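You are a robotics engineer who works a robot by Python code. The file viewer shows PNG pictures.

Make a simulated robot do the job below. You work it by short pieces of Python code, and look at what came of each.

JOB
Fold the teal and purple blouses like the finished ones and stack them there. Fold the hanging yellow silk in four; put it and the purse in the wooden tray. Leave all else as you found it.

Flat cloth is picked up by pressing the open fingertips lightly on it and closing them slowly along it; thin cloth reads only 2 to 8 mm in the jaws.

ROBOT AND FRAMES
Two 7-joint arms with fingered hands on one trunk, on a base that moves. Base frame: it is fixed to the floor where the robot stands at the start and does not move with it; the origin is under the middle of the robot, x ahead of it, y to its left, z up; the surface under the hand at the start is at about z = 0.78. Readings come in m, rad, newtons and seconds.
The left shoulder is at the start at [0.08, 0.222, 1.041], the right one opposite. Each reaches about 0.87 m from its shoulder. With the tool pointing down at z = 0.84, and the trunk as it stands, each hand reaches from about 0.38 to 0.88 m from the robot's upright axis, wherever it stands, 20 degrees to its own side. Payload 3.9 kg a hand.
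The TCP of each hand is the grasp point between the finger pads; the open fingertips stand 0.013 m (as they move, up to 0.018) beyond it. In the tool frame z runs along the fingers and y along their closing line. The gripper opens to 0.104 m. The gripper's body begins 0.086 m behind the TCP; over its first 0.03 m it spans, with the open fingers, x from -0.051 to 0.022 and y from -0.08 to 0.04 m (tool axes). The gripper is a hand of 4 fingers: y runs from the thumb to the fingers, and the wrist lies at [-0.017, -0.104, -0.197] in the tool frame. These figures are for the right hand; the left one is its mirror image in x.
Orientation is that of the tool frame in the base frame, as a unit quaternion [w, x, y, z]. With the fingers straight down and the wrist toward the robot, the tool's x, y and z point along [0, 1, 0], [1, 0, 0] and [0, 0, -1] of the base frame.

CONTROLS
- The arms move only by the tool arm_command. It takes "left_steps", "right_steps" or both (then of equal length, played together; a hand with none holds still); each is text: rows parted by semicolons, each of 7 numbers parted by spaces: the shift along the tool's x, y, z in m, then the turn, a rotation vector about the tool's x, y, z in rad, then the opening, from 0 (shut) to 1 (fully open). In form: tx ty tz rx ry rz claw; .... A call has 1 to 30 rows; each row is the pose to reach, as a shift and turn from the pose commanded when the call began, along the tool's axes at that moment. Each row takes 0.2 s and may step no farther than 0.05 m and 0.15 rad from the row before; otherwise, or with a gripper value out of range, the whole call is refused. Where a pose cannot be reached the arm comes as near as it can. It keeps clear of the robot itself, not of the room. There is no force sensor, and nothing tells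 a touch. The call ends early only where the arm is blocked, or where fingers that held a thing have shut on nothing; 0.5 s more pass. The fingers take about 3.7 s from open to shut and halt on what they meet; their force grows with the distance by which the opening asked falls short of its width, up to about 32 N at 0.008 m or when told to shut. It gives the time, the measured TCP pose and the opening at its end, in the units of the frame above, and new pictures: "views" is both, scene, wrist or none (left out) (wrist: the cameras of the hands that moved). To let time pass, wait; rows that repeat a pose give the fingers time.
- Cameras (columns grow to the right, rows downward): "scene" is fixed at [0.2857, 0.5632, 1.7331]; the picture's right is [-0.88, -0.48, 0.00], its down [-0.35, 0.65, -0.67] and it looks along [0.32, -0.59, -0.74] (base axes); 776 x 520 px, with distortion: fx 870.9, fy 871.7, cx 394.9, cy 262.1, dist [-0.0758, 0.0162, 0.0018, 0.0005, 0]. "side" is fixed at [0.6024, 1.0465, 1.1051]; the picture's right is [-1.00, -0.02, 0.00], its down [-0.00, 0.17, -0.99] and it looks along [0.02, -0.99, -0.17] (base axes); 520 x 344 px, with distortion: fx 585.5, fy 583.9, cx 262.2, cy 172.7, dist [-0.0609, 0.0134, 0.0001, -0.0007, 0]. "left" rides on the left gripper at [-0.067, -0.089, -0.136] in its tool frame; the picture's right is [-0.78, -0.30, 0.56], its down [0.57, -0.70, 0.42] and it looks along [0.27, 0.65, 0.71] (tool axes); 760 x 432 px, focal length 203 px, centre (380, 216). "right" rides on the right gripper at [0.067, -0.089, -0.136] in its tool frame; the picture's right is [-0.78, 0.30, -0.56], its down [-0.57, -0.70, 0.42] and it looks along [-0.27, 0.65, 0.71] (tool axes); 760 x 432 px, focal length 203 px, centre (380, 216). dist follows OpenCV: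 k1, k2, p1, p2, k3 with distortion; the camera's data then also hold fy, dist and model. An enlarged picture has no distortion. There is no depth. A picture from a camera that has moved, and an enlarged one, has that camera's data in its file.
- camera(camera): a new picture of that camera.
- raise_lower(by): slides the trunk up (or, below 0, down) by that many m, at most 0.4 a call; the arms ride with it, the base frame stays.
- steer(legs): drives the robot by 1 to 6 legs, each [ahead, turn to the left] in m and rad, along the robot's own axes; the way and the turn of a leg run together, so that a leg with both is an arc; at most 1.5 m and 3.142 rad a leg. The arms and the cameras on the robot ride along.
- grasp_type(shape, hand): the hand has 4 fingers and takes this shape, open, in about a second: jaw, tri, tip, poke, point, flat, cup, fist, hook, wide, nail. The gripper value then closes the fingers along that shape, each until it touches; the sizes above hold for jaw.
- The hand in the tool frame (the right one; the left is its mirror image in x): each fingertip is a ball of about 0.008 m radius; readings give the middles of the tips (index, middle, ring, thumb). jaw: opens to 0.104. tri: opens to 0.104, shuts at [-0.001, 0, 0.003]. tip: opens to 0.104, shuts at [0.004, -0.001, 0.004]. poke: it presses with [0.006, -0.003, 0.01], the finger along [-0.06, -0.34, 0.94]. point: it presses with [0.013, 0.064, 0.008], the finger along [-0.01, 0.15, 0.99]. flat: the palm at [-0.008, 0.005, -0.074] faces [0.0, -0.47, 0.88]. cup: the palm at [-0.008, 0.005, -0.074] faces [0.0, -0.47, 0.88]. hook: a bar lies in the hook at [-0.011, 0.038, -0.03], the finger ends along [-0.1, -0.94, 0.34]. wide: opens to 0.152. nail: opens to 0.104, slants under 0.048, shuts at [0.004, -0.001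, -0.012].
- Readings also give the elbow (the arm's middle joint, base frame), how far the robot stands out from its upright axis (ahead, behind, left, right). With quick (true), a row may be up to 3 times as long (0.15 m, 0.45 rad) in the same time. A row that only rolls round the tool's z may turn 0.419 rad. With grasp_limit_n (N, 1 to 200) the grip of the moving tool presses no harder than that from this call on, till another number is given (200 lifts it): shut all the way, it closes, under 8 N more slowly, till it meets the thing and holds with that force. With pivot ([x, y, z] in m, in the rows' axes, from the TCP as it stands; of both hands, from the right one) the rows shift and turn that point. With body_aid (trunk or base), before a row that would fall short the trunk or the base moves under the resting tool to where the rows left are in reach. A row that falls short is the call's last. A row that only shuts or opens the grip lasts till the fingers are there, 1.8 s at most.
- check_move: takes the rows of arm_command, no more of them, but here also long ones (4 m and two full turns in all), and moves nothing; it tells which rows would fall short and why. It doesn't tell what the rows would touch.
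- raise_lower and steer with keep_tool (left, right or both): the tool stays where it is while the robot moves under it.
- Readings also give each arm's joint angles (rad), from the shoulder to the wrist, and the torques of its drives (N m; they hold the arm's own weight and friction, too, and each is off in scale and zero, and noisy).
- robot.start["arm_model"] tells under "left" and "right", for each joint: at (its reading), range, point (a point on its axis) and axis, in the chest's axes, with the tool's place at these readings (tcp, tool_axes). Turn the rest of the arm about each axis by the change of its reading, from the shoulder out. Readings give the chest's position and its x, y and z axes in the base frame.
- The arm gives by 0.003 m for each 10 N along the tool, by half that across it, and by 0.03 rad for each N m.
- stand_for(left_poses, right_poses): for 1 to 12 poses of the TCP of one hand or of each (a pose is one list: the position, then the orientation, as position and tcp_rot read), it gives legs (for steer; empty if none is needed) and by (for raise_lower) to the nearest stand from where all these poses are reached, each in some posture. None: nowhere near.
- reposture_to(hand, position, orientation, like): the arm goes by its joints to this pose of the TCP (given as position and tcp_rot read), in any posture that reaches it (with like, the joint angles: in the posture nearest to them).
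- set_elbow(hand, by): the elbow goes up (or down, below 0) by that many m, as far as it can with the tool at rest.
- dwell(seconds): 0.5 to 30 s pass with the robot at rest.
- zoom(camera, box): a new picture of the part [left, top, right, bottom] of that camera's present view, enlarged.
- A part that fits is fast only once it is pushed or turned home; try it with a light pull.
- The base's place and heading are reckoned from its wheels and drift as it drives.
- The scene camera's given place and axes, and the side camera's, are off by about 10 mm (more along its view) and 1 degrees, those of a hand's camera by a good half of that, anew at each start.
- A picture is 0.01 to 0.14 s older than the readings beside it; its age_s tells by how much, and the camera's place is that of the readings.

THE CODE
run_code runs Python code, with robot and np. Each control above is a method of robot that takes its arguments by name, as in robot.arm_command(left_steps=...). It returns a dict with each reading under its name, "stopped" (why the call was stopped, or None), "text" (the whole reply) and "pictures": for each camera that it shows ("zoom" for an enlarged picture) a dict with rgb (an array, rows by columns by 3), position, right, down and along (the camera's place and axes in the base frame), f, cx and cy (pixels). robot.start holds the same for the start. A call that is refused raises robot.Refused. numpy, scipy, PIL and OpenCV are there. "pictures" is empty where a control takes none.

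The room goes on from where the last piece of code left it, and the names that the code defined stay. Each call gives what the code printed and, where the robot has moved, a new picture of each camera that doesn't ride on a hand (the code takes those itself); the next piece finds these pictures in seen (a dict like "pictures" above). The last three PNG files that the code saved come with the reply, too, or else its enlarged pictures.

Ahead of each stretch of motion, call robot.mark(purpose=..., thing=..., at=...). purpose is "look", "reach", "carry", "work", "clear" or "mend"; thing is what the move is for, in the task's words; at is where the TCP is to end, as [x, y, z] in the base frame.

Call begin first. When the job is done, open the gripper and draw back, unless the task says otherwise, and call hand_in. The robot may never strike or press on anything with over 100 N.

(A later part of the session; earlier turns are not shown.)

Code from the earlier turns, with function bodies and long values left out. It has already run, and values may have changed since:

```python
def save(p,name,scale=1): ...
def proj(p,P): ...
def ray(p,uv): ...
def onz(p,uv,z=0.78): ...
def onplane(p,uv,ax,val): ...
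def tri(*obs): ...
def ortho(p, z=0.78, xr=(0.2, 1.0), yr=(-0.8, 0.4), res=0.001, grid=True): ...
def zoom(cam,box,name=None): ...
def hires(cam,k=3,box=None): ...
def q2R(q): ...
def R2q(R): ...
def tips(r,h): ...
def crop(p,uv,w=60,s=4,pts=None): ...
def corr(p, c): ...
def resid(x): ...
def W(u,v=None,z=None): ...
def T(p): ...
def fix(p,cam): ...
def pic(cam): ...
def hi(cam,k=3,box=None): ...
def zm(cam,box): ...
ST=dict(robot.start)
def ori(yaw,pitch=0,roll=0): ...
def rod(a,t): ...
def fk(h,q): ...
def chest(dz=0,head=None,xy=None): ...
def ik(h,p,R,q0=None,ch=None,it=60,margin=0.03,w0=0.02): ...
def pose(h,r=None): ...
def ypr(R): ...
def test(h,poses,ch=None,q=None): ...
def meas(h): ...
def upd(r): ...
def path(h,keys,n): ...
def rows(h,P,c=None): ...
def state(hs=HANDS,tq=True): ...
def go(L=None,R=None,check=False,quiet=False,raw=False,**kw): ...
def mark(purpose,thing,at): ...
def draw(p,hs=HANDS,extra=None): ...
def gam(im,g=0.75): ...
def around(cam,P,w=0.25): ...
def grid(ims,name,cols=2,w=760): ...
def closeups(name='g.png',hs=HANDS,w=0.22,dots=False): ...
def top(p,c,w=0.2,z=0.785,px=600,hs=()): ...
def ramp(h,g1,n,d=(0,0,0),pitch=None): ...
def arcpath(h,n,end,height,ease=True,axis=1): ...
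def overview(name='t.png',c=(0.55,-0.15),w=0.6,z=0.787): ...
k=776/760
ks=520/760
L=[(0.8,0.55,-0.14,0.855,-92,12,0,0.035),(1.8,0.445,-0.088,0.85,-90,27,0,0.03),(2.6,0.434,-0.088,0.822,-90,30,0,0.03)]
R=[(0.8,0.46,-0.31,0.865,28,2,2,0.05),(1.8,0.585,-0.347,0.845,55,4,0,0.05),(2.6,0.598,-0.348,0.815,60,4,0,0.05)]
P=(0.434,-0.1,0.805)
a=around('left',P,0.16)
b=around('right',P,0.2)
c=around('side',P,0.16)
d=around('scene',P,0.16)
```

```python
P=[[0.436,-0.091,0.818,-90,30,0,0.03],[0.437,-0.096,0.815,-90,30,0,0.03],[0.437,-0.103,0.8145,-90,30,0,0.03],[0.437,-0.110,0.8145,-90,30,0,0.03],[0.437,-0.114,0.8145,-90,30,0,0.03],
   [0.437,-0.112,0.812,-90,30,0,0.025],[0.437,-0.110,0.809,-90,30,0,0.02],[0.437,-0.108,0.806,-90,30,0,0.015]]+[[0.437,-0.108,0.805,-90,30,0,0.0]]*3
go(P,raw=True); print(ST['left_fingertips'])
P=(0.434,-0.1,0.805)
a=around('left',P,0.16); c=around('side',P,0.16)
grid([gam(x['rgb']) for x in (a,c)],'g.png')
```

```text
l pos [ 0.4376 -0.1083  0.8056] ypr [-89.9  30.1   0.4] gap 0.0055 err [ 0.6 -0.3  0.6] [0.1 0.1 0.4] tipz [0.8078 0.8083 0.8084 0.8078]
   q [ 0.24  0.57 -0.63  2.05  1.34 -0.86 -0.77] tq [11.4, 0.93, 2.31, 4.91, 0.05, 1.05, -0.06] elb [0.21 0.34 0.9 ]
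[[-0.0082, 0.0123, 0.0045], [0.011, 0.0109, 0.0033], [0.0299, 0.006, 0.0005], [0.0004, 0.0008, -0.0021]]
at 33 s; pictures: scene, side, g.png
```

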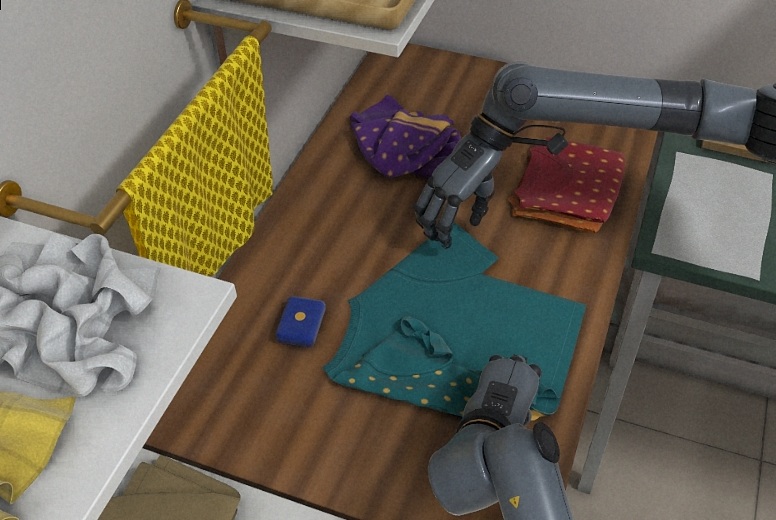

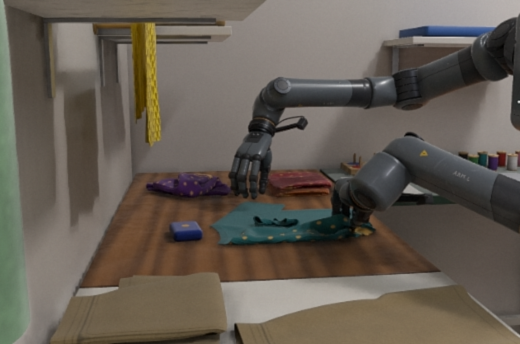

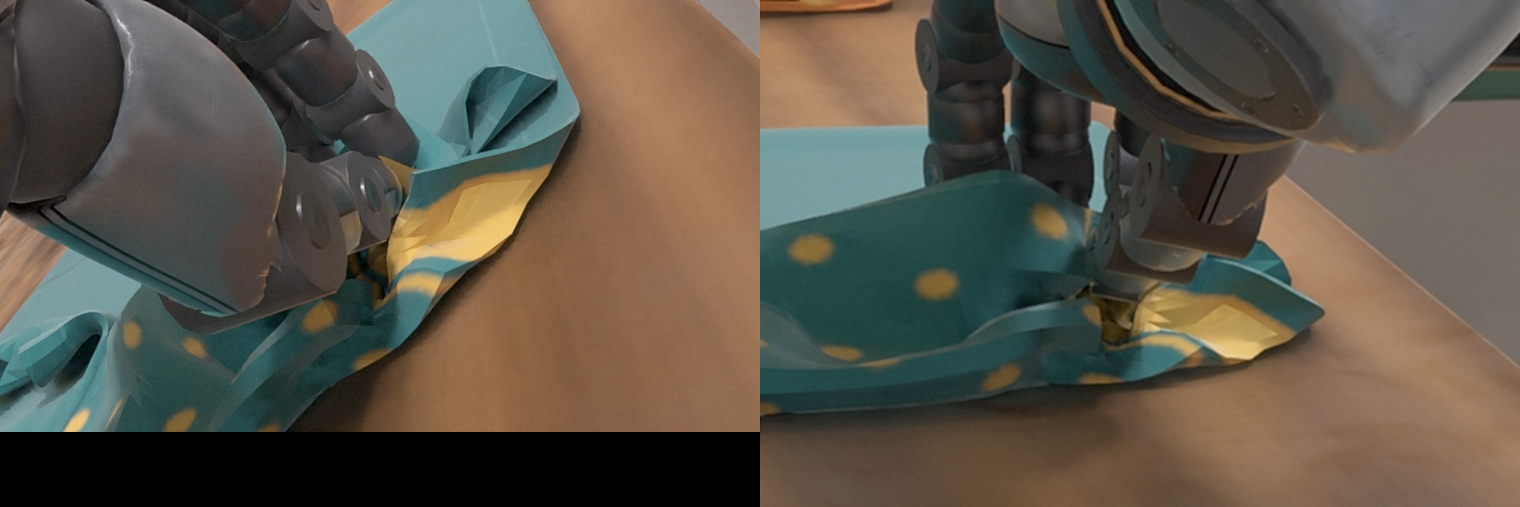

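```python
mark('mend','teal blouse',(0.44,-0.042,0.833))
go([(0.6,0.437,-0.09,0.835,-90,25),(1.4,0.44,-0.042,0.833,-90,15)])
P=(0.46,-0.08,0.805)
a=around('left',P,0.28); c=around('side',P,0.3); b=around('right',(0.5,-0.1,0.8),0.4); d=around('scene',(0.53,-0.1,0.8),0.4)
grid([gam(x['rgb']) for x in (a,b,c,d)],'g.png')
```

```text
l pos [ 0.4404 -0.0419  0.8337] ypr [-90.1  15.3   0.3] gap 0.0042 err [0.4 0.1 0.7] [-0.1  0.3  0.3] tipz [0.8326 0.8334 0.8354 0.8359]
   q [ 0.3   0.75 -0.58  2.2   1.27 -1.07 -0.53] tq [12.61, 3.14, 3.44, 3.64, -0.21, 0.92, -0.12] elb [0.23 0.37 0.94]
at 34 s; pictures: scene, side, g.png
```

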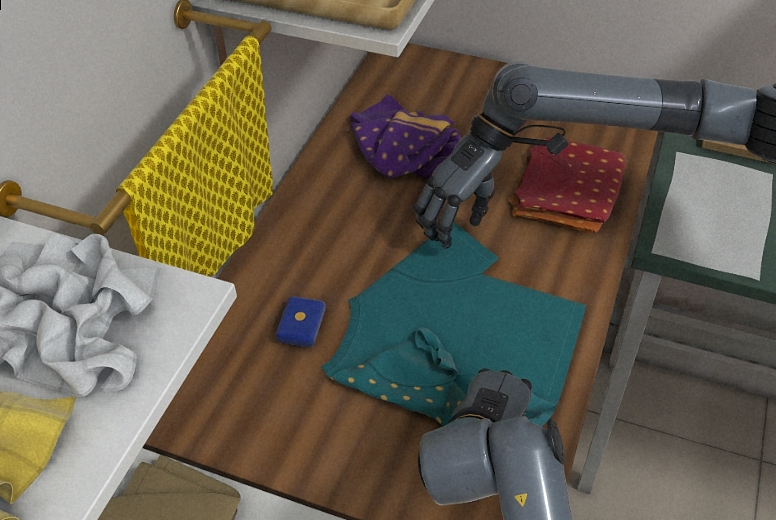

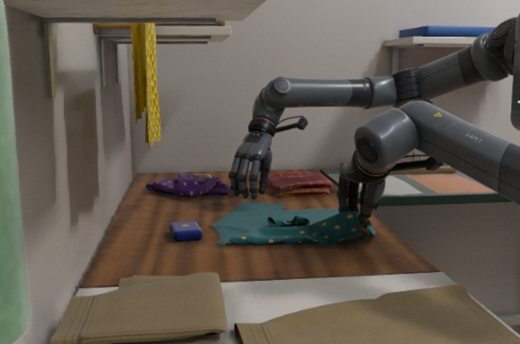

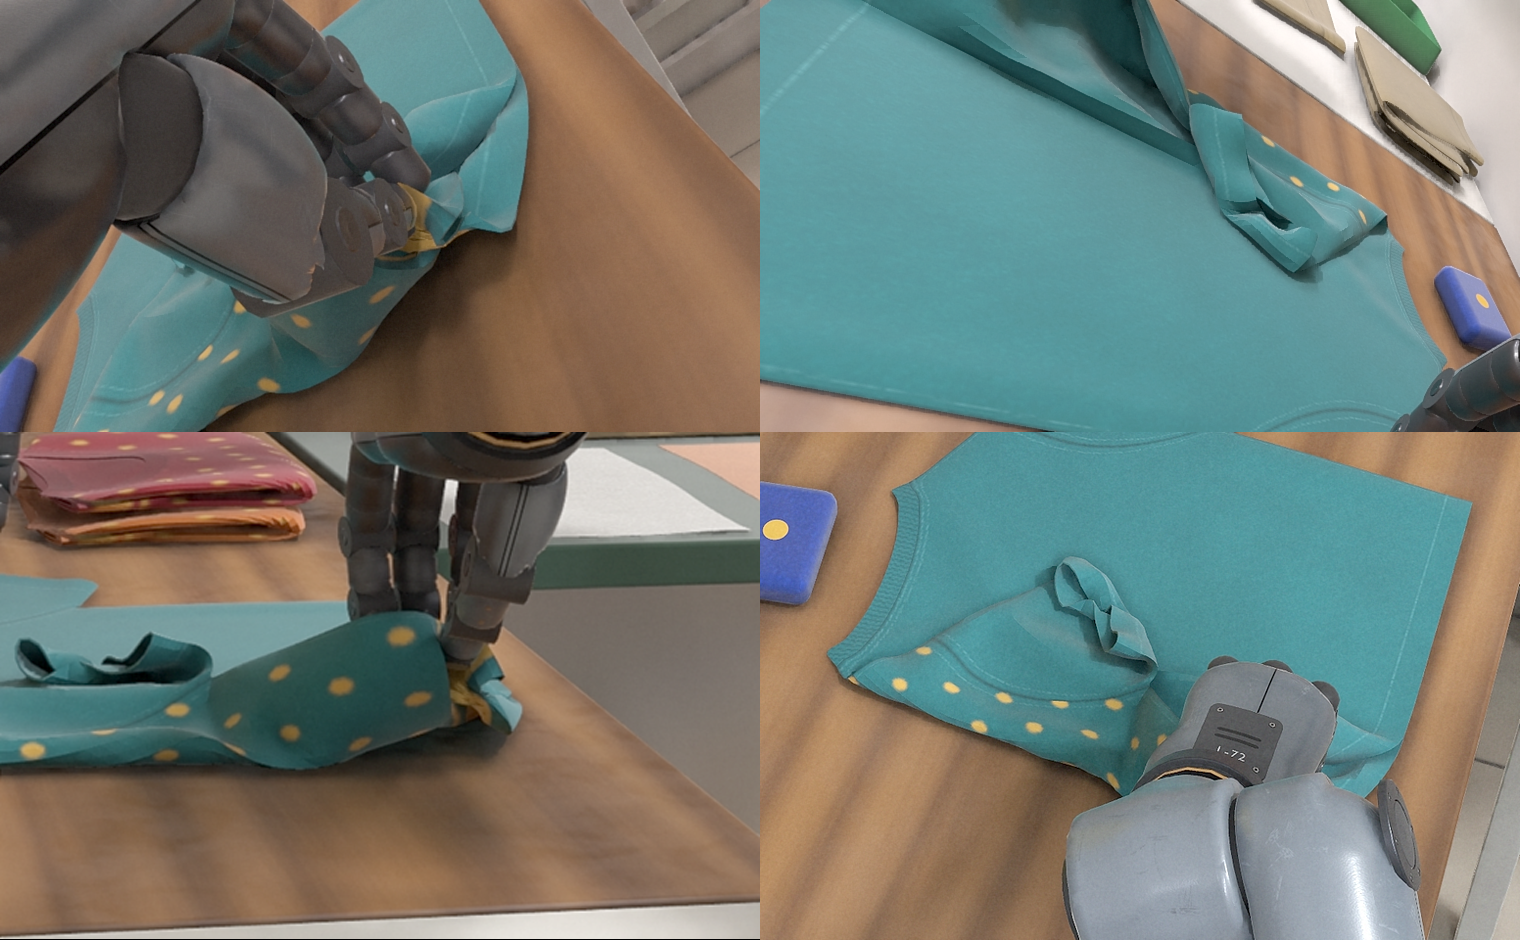

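```python
mark('mend','teal blouse',(0.42,-0.118,0.81))
go([(0.6,0.424,-0.048,0.828,-90,5),(1.4,0.42,-0.085,0.83,-92,-22),(2.2,0.42,-0.118,0.812,-95,-42)])
P=(0.46,-0.08,0.805)
a=around('left',P,0.28); c=around('side',(0.52,-0.1,0.8),0.4); b=around('right',(0.5,-0.1,0.8),0.4); d=around('scene',(0.53,-0.1,0.8),0.4)
grid([gam(x['rgb']) for x in (a,b,c,d)]+[top(d,(0.55,-0.13),0.36,0.79),top(a,(0.46,-0.1),0.2,0.79)],'g.png')
```

```text
l pos [ 0.4199 -0.1177  0.8121] ypr [-94.9 -42.    0.3] gap 0.004 err [-0.1  0.3  0.1] [0.1 0.  0.3] tipz [0.8005 0.8024 0.8089 0.8131]
   q [ 1.01  0.23 -1.16  1.67  1.01 -1.79 -0.03] tq [17.82, -0.98, 4.3, 2.72, -1.11, -0.09, -0.15] elb [0.36 0.17 1.  ]
at 37 s; pictures: scene, side, g.png
```

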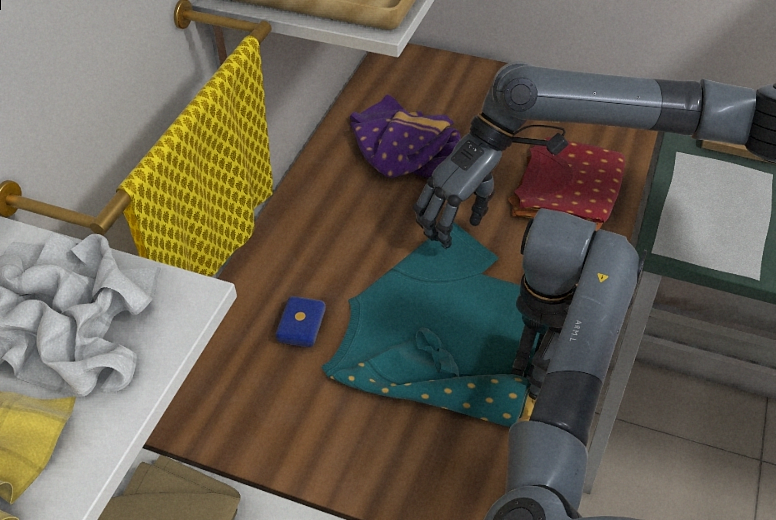

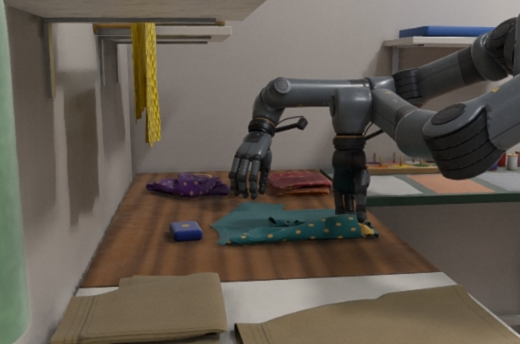

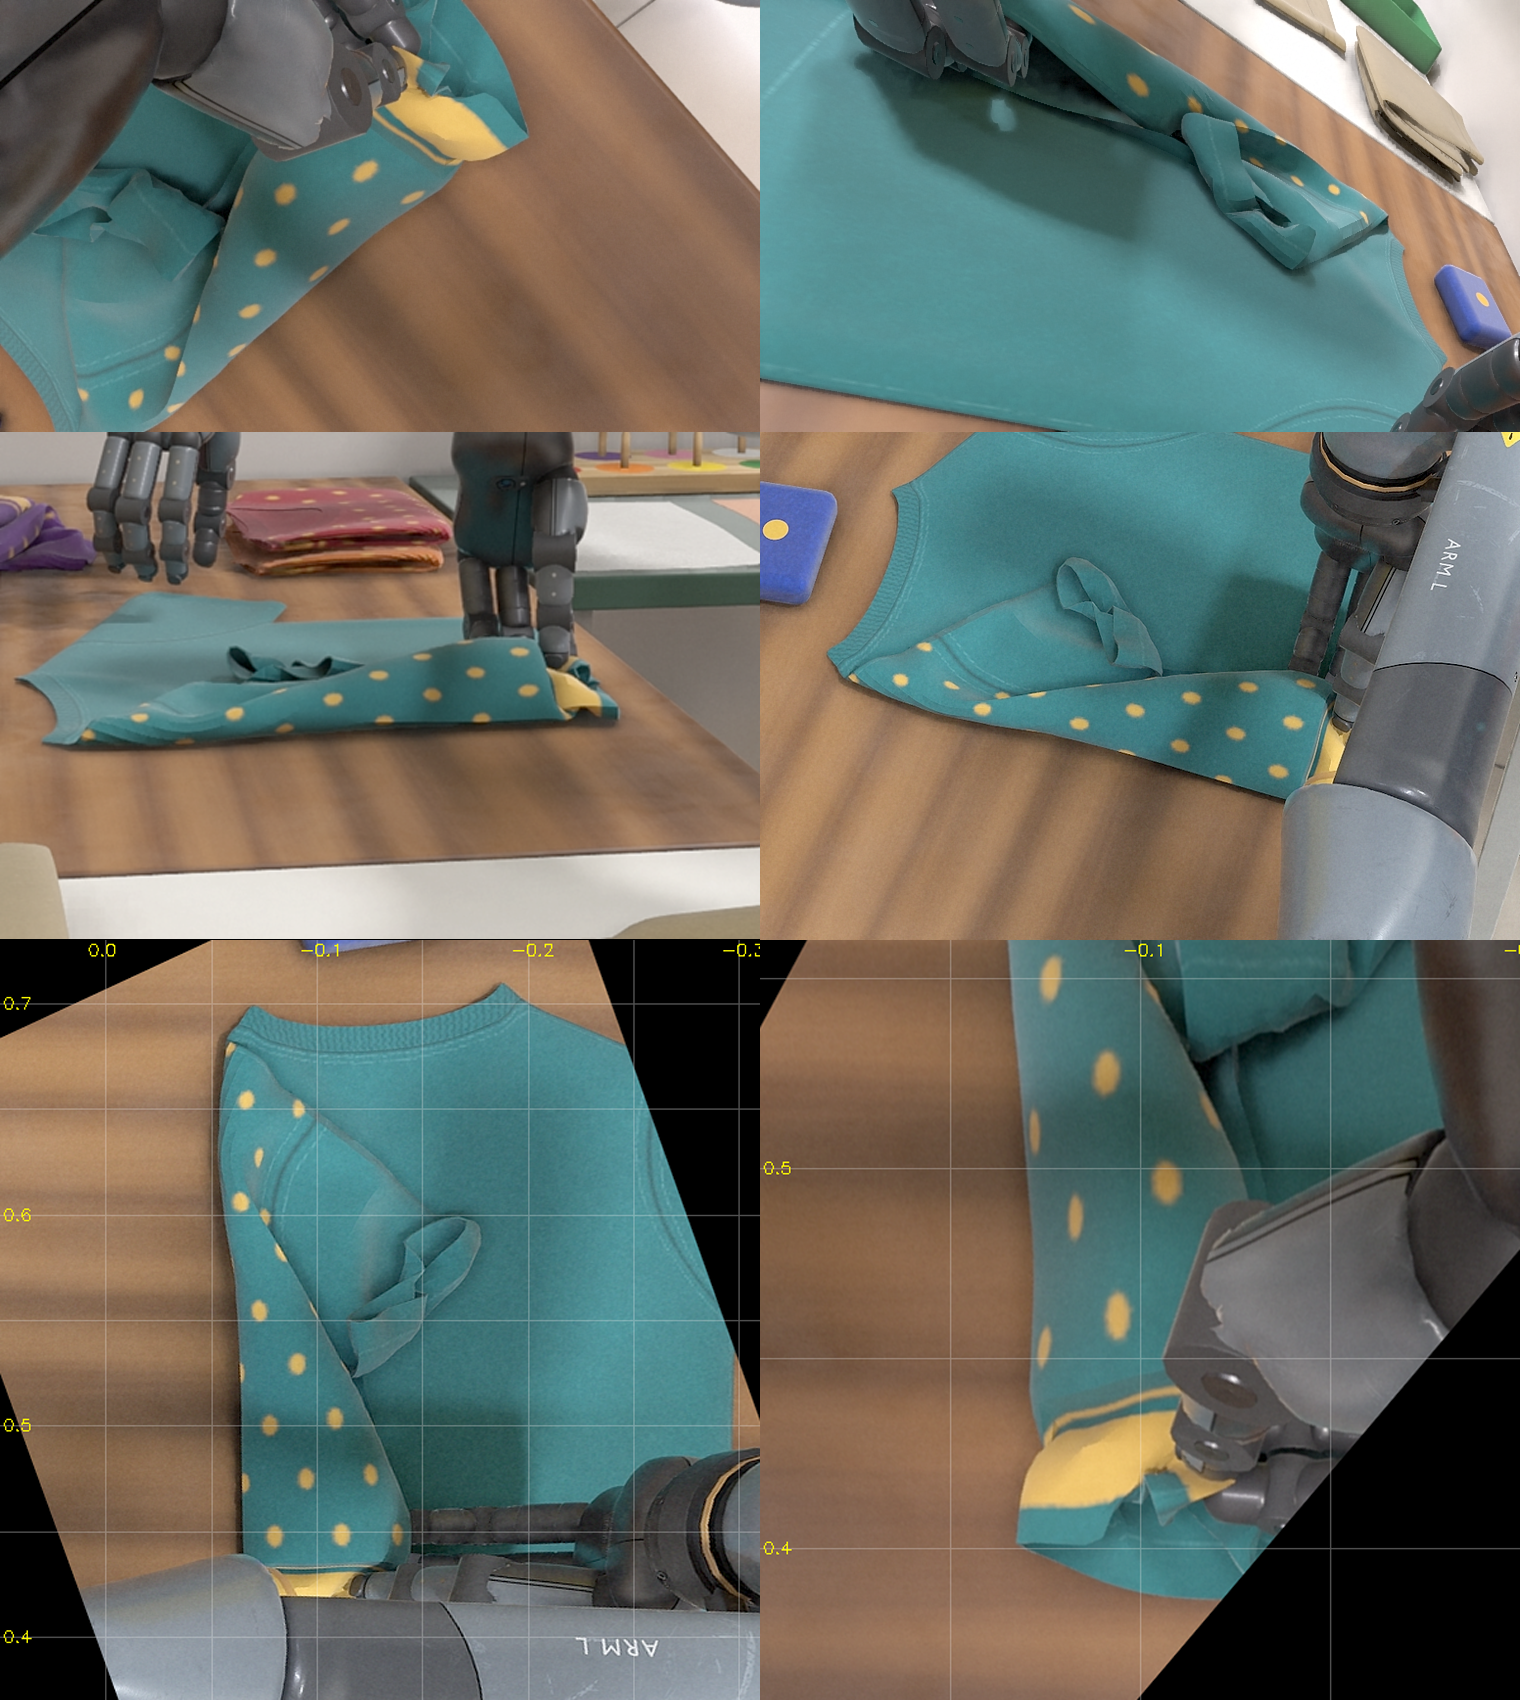

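```python
L=[(0.4,0.414,-0.120,0.811,-95,-42,0,0.0),(1.2,0.412,-0.128,0.815,-95,-40,0,0.024),(1.8,0.412,-0.17,0.822,-94,-27,0,0.03),(2.6,0.412,-0.255,0.828,-92,-6,0,0.042),(3.2,0.412,-0.275,0.815,-92,0,0,0.042)]
go(L,check=True)
mark('reach','teal blouse',(0.412,-0.275,0.815))
go(L)
pl=around('left',(0.43,-0.28,0.785),0.3); pr=around('right',pose('right')[0]-[0,0,0.03],0.3); d=around('scene',(0.55,-0.2,0.785),0.6)
grid([top(pl,(0.44,-0.28),z=0.788,hs=['left']),top(pr,(0.58,-0.34),z=0.783,hs=['right']),top(d,(0.55,-0.2),0.45),gam(around('side',(0.52,-0.15,0.8),0.42)['rgb'])],'g.png',2,700)
```

```text
left 16 rows, max step [0.025 0.106]
every row is in reach
left fingertips at the last pose, as now bent (base frame): [[0.438, -0.23, 0.812], [0.457, -0.227, 0.812], [0.475, -0.219, 0.816], [0.445, -0.218, 0.818]]
l pos [ 0.4109 -0.2751  0.8155] ypr [-92.2   0.1   0.3] gap 0.0414 err [-1.1 -0.1  0.5] [-0.2  0.1  0.3] tipz [0.8116 0.8116 0.8156 0.8121]
   q [ 0.87  0.16 -1.08  1.64  0.9  -1.13 -0.07] tq [15.94, -2.69, 3.79, 3.39, -0.99, 1.12, -0.14] elb [0.34 0.16 0.96]
at 40 s; pictures: scene, side, g.png
```

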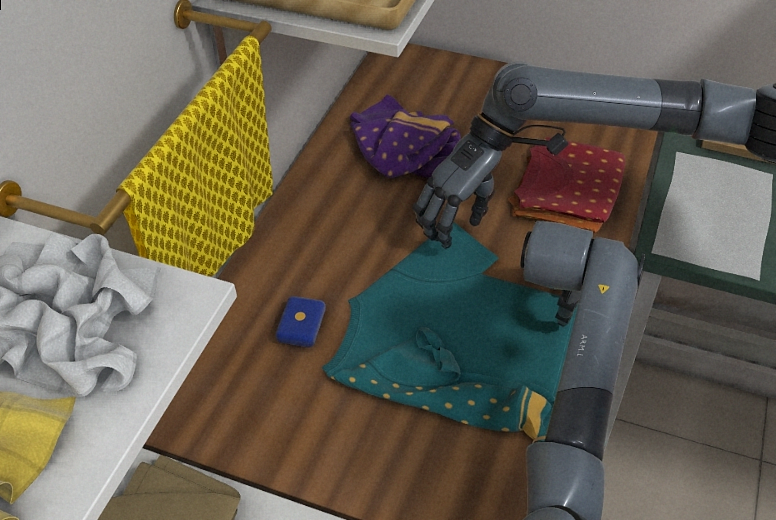

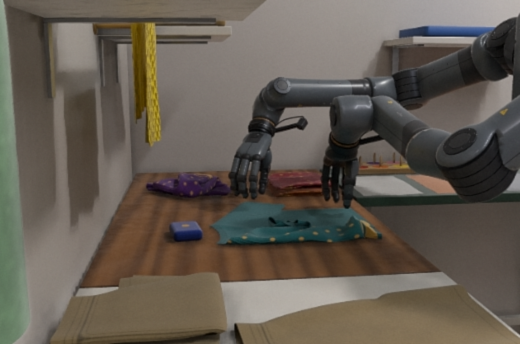

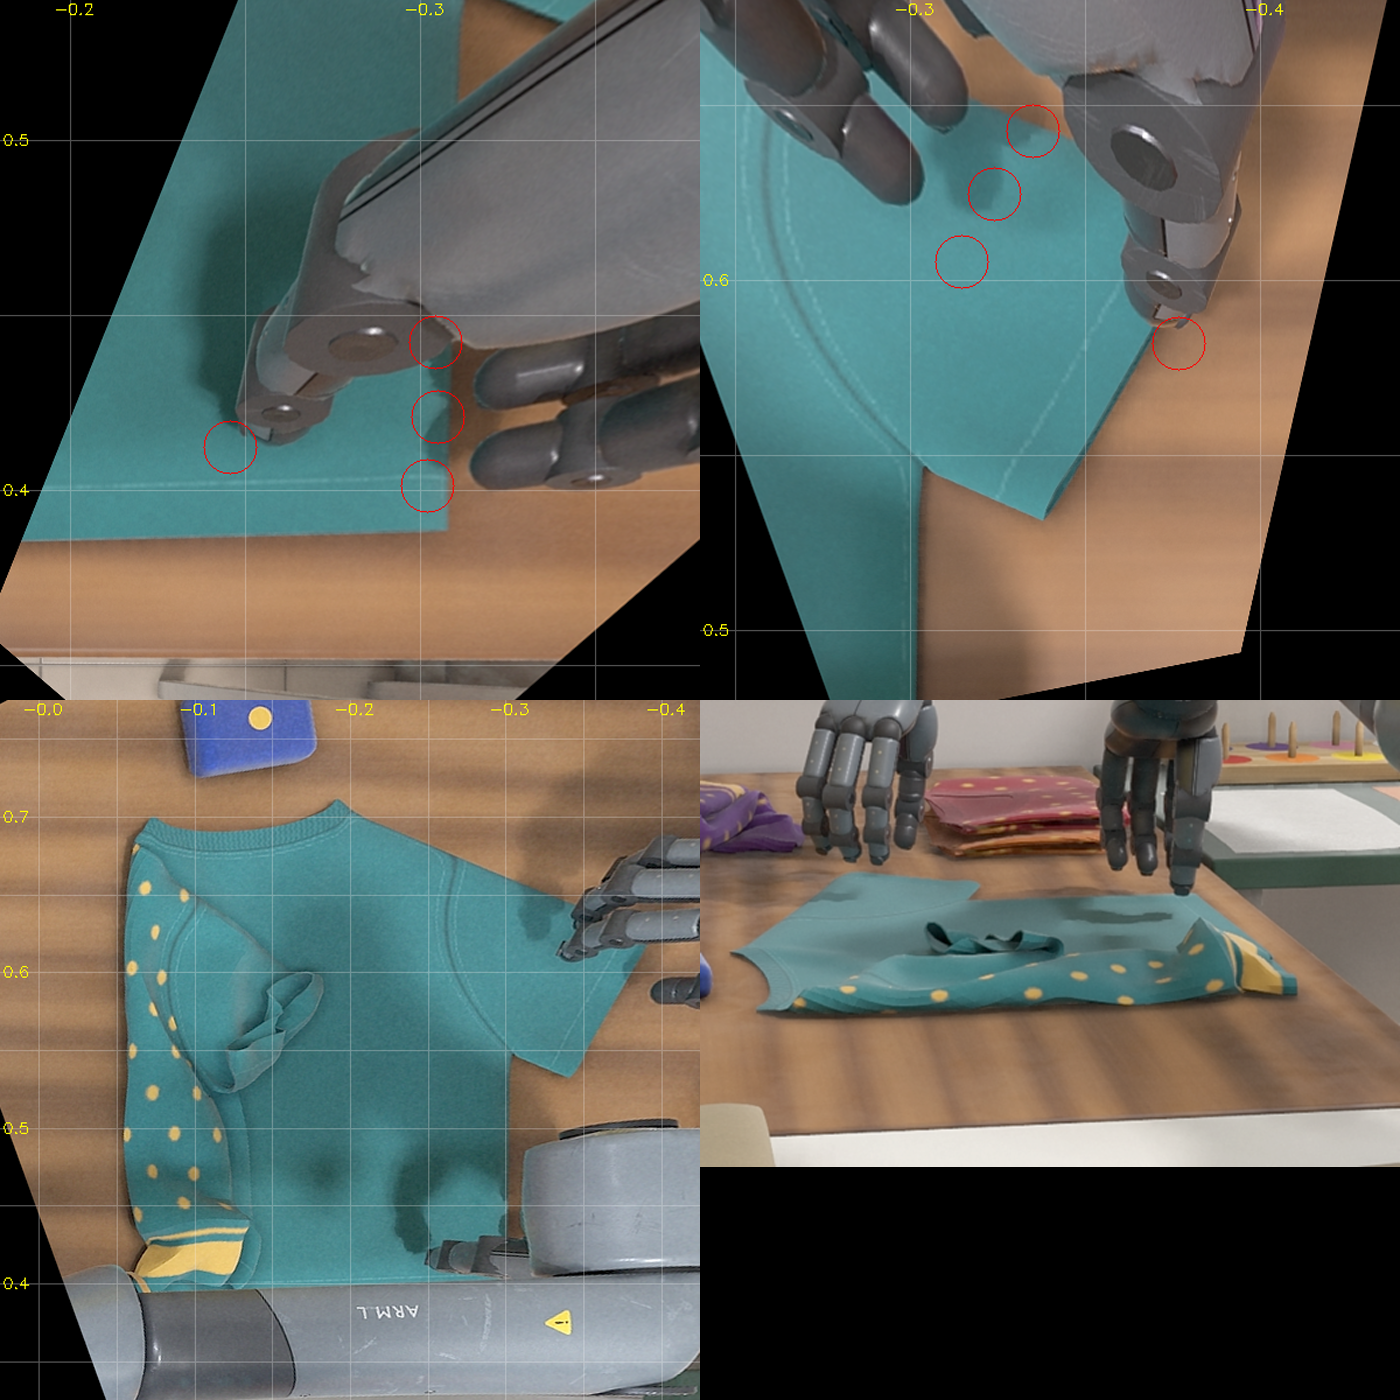

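```python
mark('reach','teal blouse',(0.598,-0.348,0.79))
go([(0.8,0.413,-0.284,0.7945,-92,1,0,0.046)],[(0.8,0.597,-0.349,0.7905,61,3,0,0.05)])
closeups('g0.png',w=0.17)
```

```text
l pos [ 0.4122 -0.2842  0.7993] ypr [-92.2   0.7   0.7] gap 0.0469 err [-0.8 -0.2  4.8] [-0.2 -0.3  0.7] tipz [0.7955 0.7956 0.8001 0.796 ]
   q [ 0.87  0.13 -1.1   1.57  0.89 -1.08 -0.1 ] tq [13.91, -2.95, 1.72, 2.09, -0.59, 0.54, -0.08] elb [0.33 0.16 0.96]
r pos [ 0.5967 -0.3479  0.7924] ypr [60.9  3.   0.1] gap 0.0496 err [-0.3  1.1  1.9] [-0.1  0.   0.1] tipz [0.7891 0.7897 0.7929 0.7876]
   q [ 0.75  0.94 -0.7   1.3   1.74 -1.11 -0.99] tq [14.67, 9.79, 4.48, 2.25, -0.26, 0.42, 0.04] elb [ 0.21 -0.45  1.04]
at 42 s; pictures: scene, side, g0.png
```

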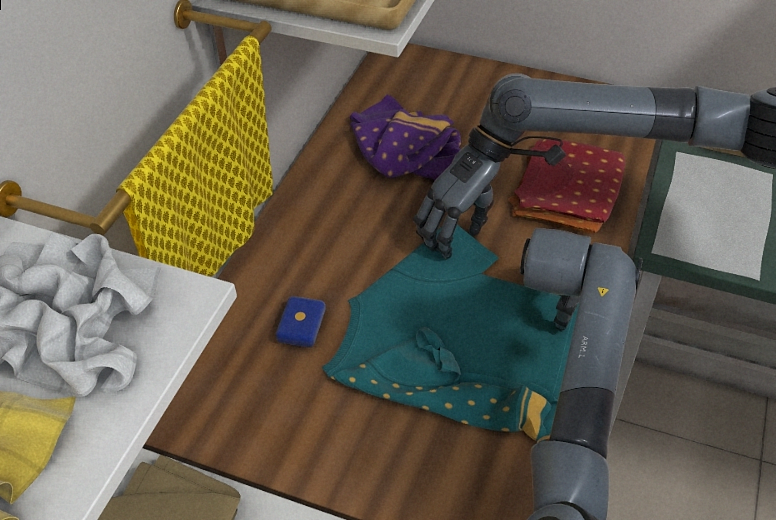

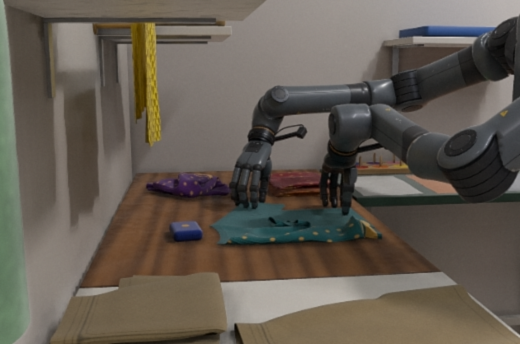

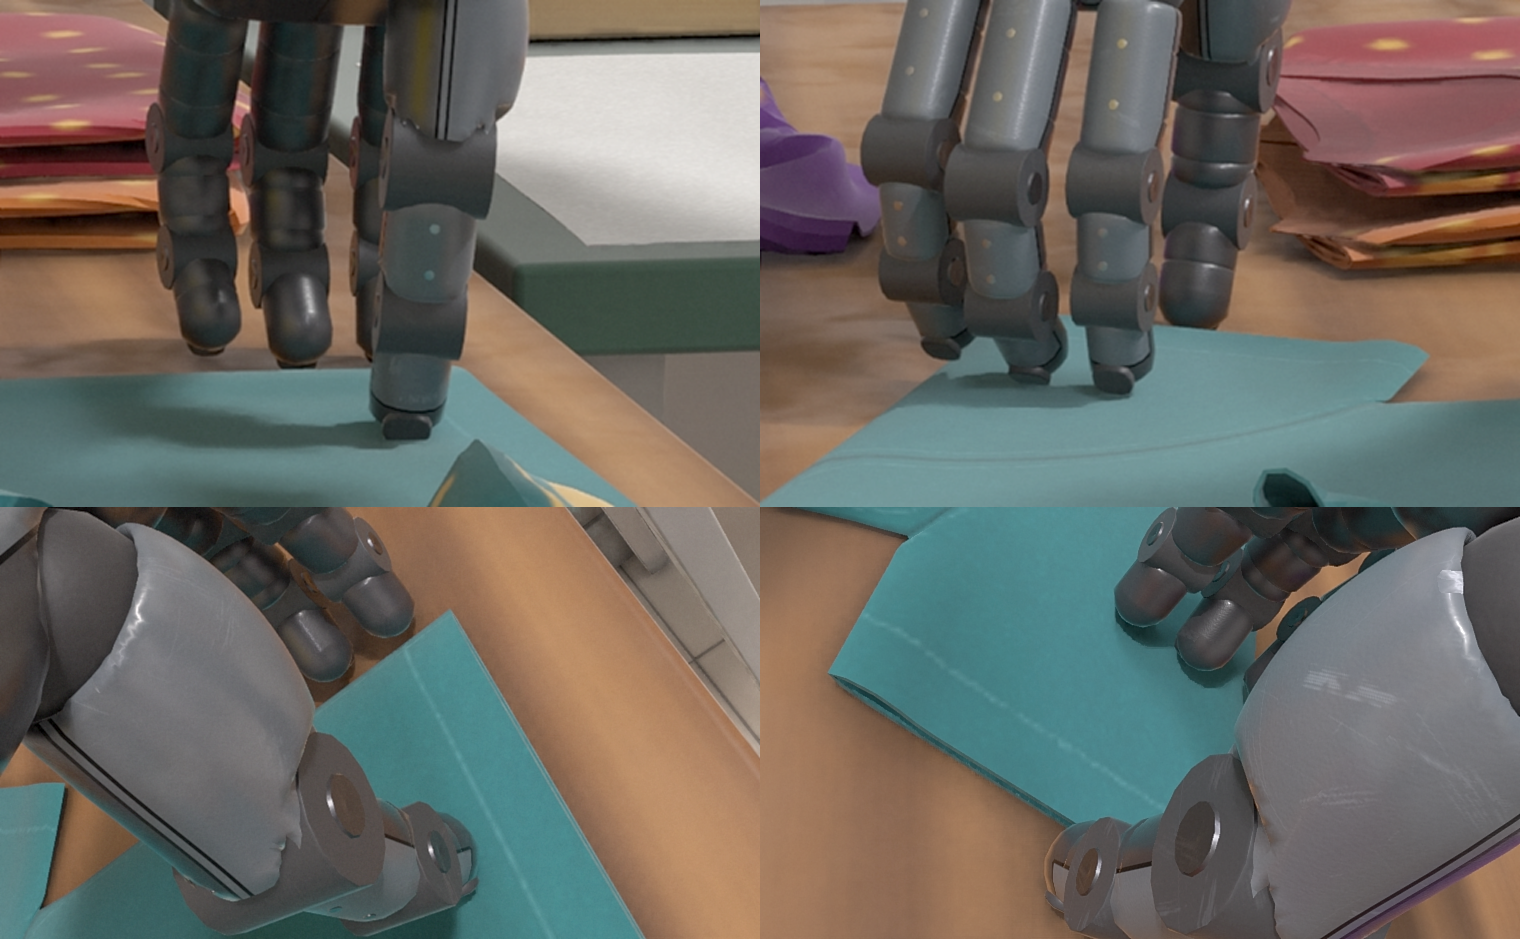

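```python
def pinch(h,n=9,d=(0,0,0),pitch=7,g=0.016):
    P=ramp(h,g,n,d,pitch); e=P[-1].copy(); e[6]=0
    return P+[e]*3
mark('work','teal blouse',(0.601,-0.342,0.79))
go(pinch('left',9,(0,0.008,-0.0015),9),pinch('right',9,(0.004,0.007,-0.003),7),raw=True)
print(ST['left_fingertips'],ST['right_fingertips'])
closeups('g1.png',w=0.16); overview();
```

```text
l pos [ 0.4118 -0.2774  0.7987] ypr [-92.4   9.4   0.4] gap 0.0 err [-1.2 -1.4  5.7] [-0.4  0.4  0.4] tipz [0.7958 0.7951 0.7991 0.7961]
   q [ 0.76  0.21 -1.07  1.66  0.89 -0.95 -0.17] tq [11.57, -0.8, 1.28, 1.98, -0.69, -0.15, -0.11] elb [0.32 0.19 0.94]
r pos [ 0.5999 -0.3415  0.7901] ypr [61.3  7.   0.1] gap 0.0051 err [-1.1  0.5  2.6] [0.3 0.  0.1] tipz [0.7883 0.7889 0.7896 0.7908]
   q [ 0.73  0.92 -0.66  1.27  1.79 -1.1  -1.06] tq [14.65, 9.41, 4.58, 2.28, -0.29, 0.33, -0.03] elb [ 0.21 -0.45  1.03]
[[-0.0069, 0.0036, 0.0035], [0.0112, 0.0018, 0.004], [0.0289, 0.0001, -0.0002], [0.0019, -0.0015, 0.0024]] [[0.0081, 0.0124, 0.0033], [-0.0108, 0.0107, 0.0025], [-0.0302, 0.0066, 0.0012], [-0.0004, 0.0012, -0.0006]]
at 45 s; pictures: scene, side, g1.png, t.png
```

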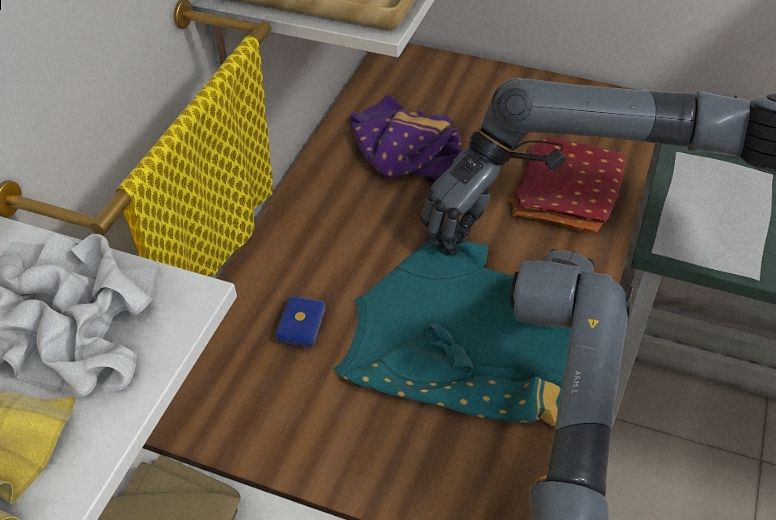

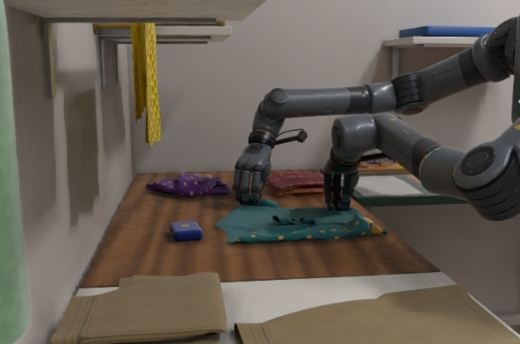

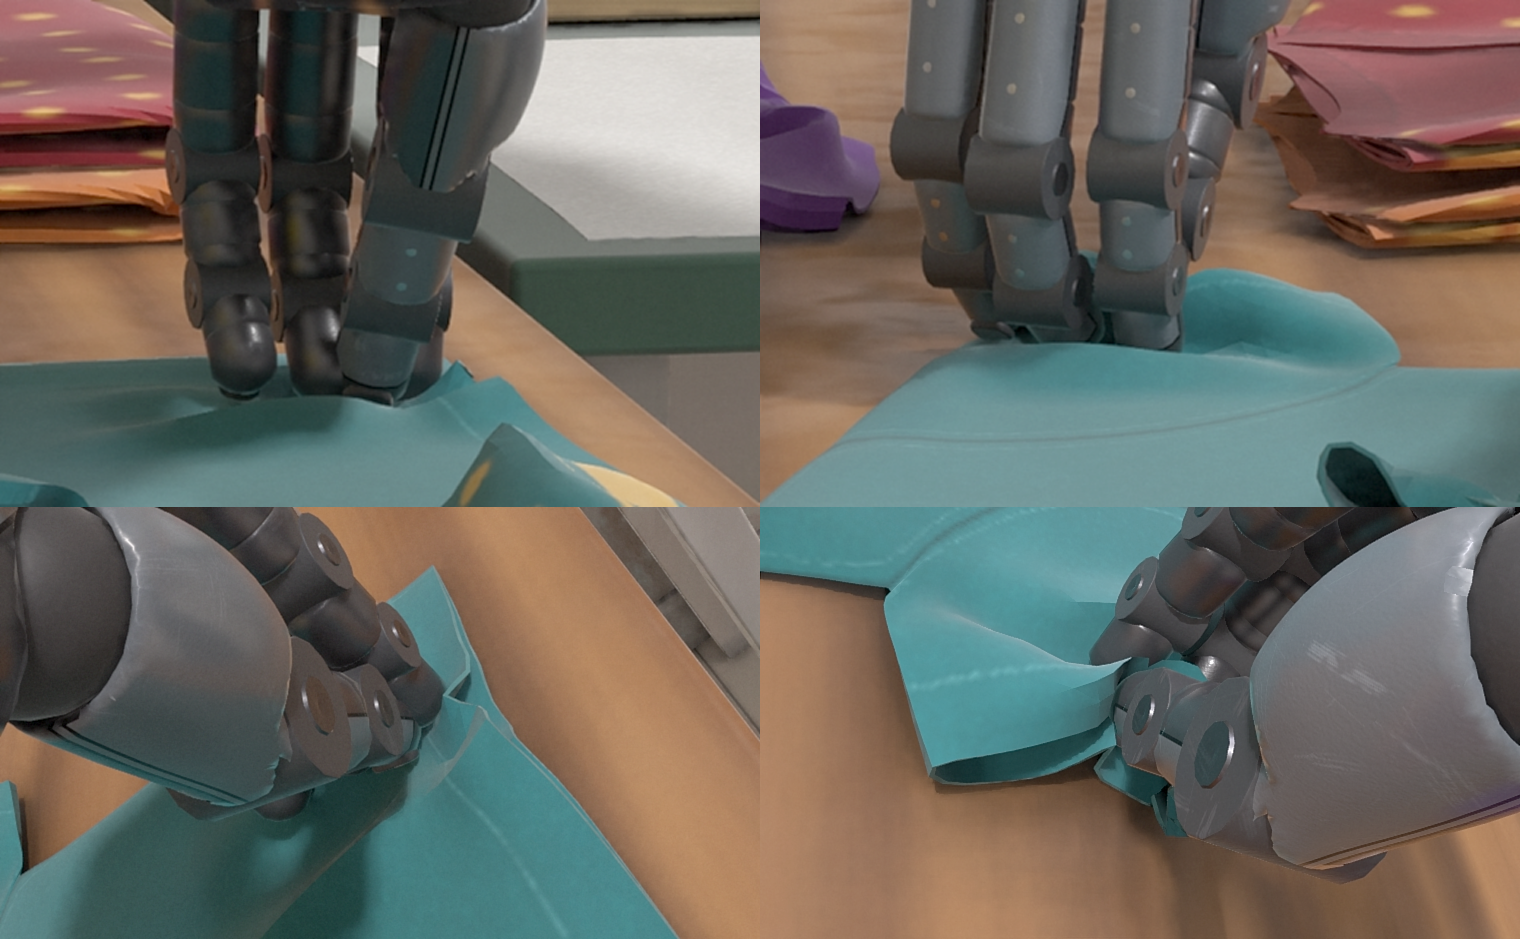

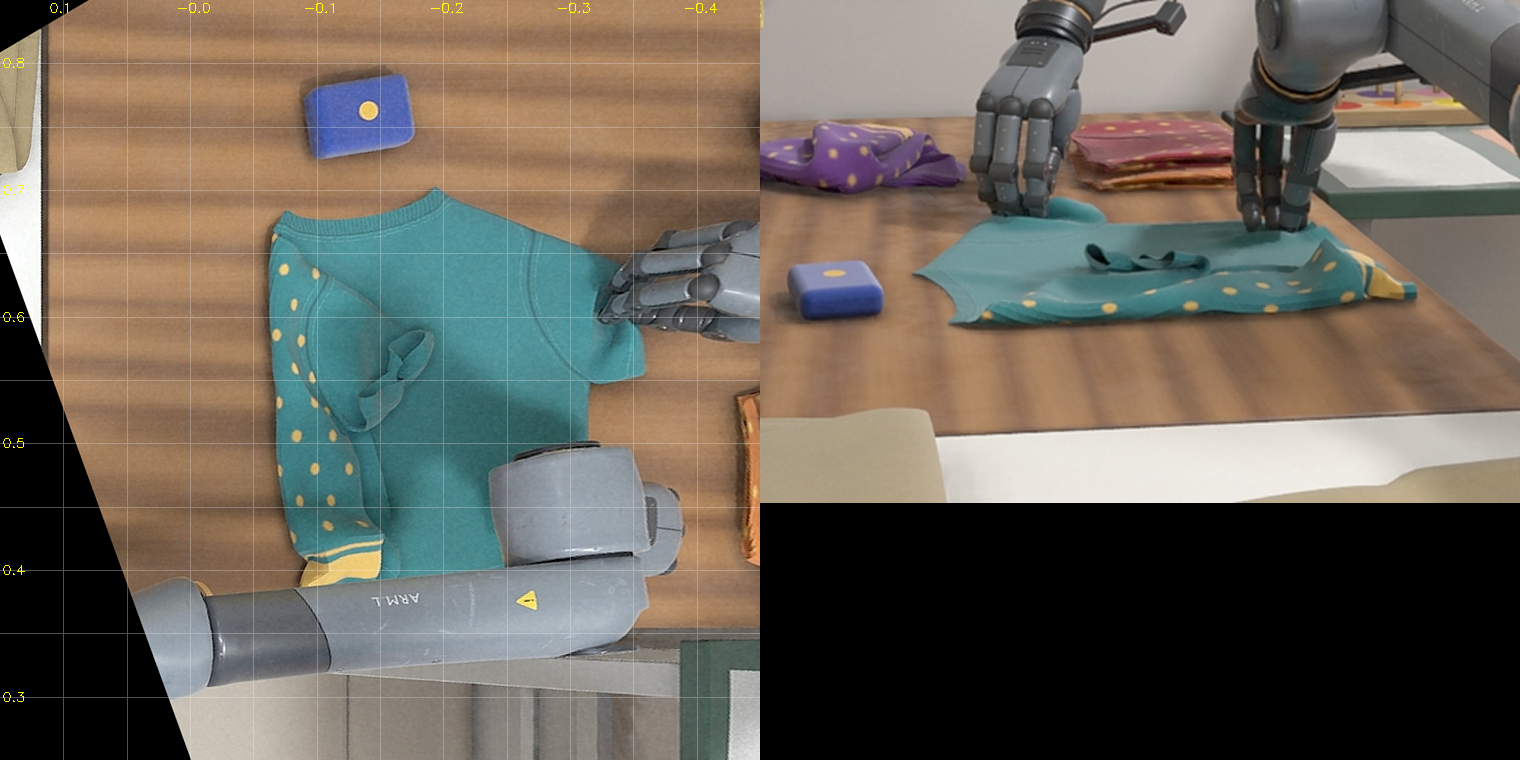

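```python
mark('mend','teal blouse',(0.405,-0.30,0.81))
go([(0.4,0.413,-0.278,0.806,-92,7,0,0.004),(2.2,0.405,-0.302,0.812,-90,0,0,0.05)])
pl=around('left',(0.41,-0.30,0.785),0.3); pr=around('right',(0.41,-0.3,0.785),0.4)
grid([top(pl,(0.42,-0.29),z=0.789,hs=['left']),gam(pl['rgb']),gam(around('side',(0.42,-0.3,0.8),0.2)['rgb']),gam(pr['rgb'])],'g.png',2,700)
```

```text
l pos [ 0.4041 -0.3016  0.8125] ypr [-90.1   0.    0.1] gap 0.0481 err [-0.9  0.4  0.5] [-0.1  0.   0.1] tipz [0.8076 0.8076 0.8127 0.8089]
   q [ 0.9   0.08 -1.1   1.55  0.86 -1.11 -0.02] tq [16.03, -3.24, 3.48, 3.79, -0.84, 1.08, -0.11] elb [0.33 0.14 0.97]
at 49 s; pictures: scene, side, g.png
```

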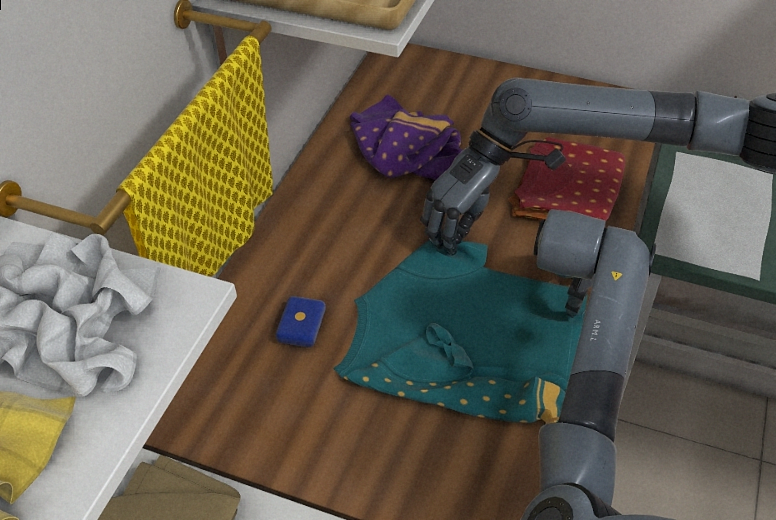

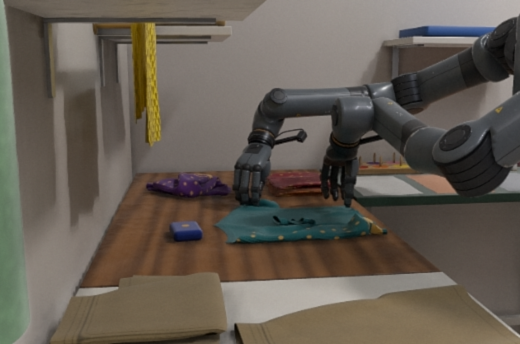

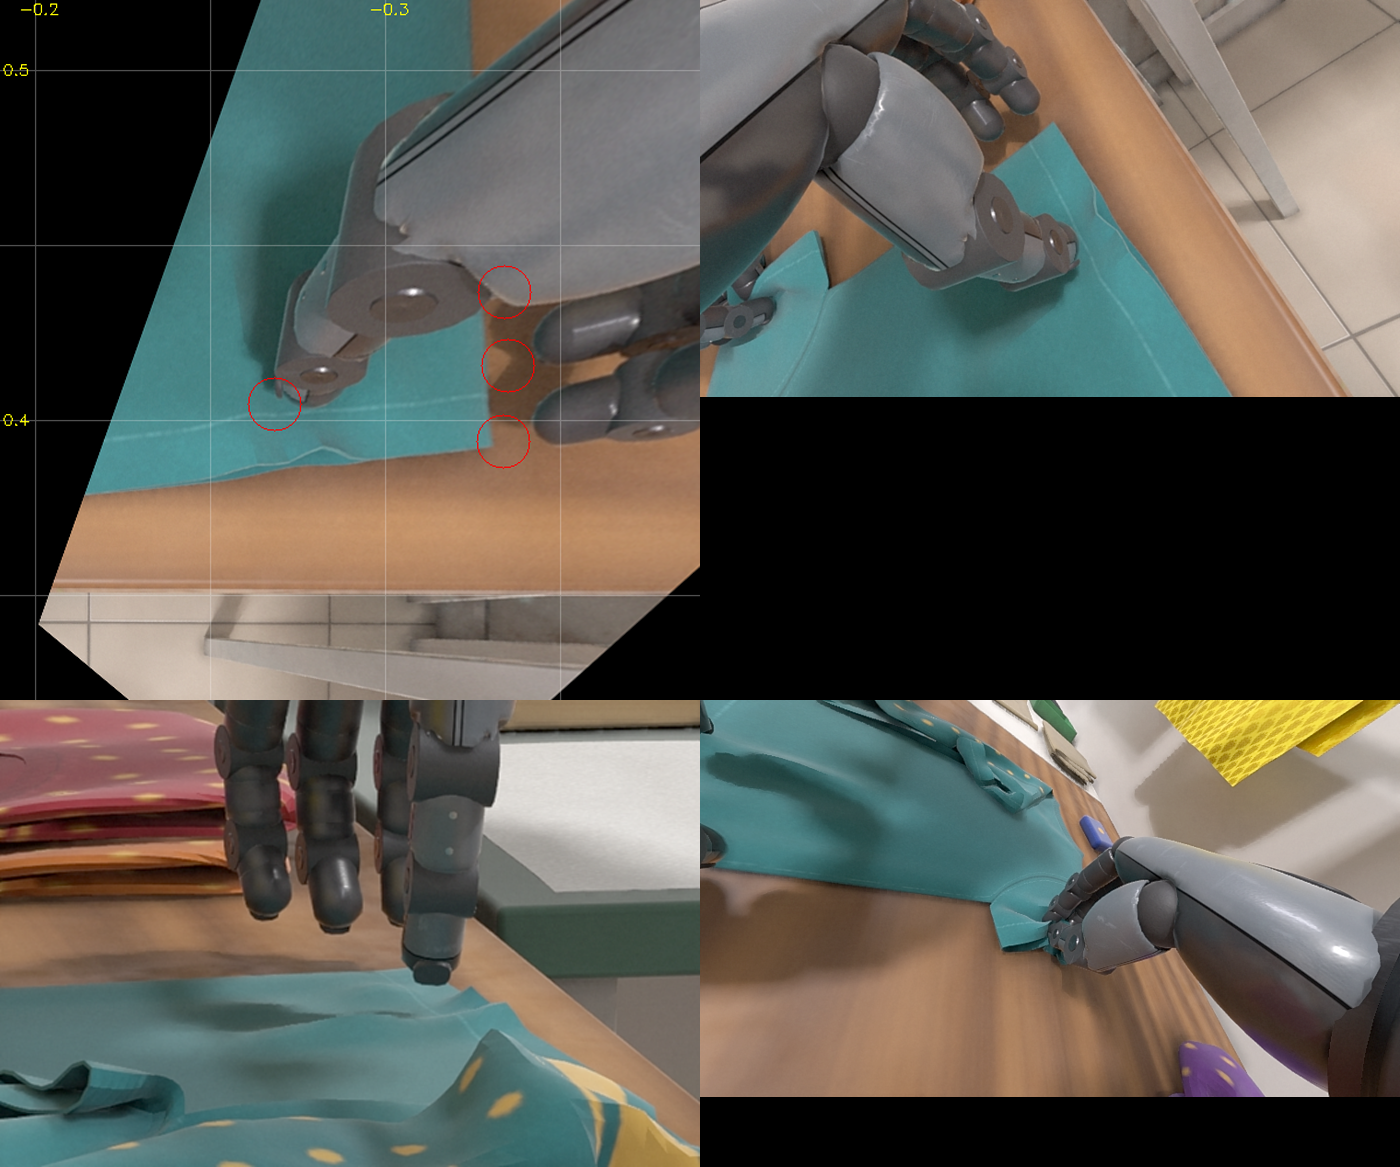

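```python
go([(0.6,0.411,-0.303,0.794,-87,-0.5,0,0.05)],quiet=True); state(['left'])
go(ramp('left',0.018,8,(-0.001,0.015,0.0),1.0),raw=True); print(ST['left_fingertips'])
closeups('g1.png',['left'],w=0.16)
```

```text
l pos [ 0.4098 -0.3034  0.7986] ypr [-87.1  -0.3   0.5] gap 0.049 err [-1.2 -0.4  4.6] [-0.1  0.2  0.5] tipz [0.7934 0.7949 0.7988 0.7957]
   q [ 0.88  0.06 -1.12  1.51  0.81 -1.09  0.02] tq [13.34, -2.34, 1.24, 1.28, -0.84, 0.01, -0.16] elb [0.33 0.14 0.96]
l pos [ 0.4094 -0.2886  0.7989] ypr [-87.1   0.9   0.6] gap 0.0177 err [-0.6 -0.6  4.9] [-0.1 -0.1  0.6] tipz [0.7961 0.7953 0.7996 0.7976]
   q [ 0.84  0.12 -1.11  1.59  0.8  -1.08  0.02] tq [12.68, -1.62, 1.56, 1.6, -0.44, -0.34, -0.21] elb [0.33 0.16 0.95]
[[-0.0081, 0.0159, 0.003], [0.0104, 0.0178, 0.004], [0.0315, 0.0165, -0.0001], [-0.0002, -0.0129, 0.0011]]
at 52 s; pictures: scene, side, g1.png
```

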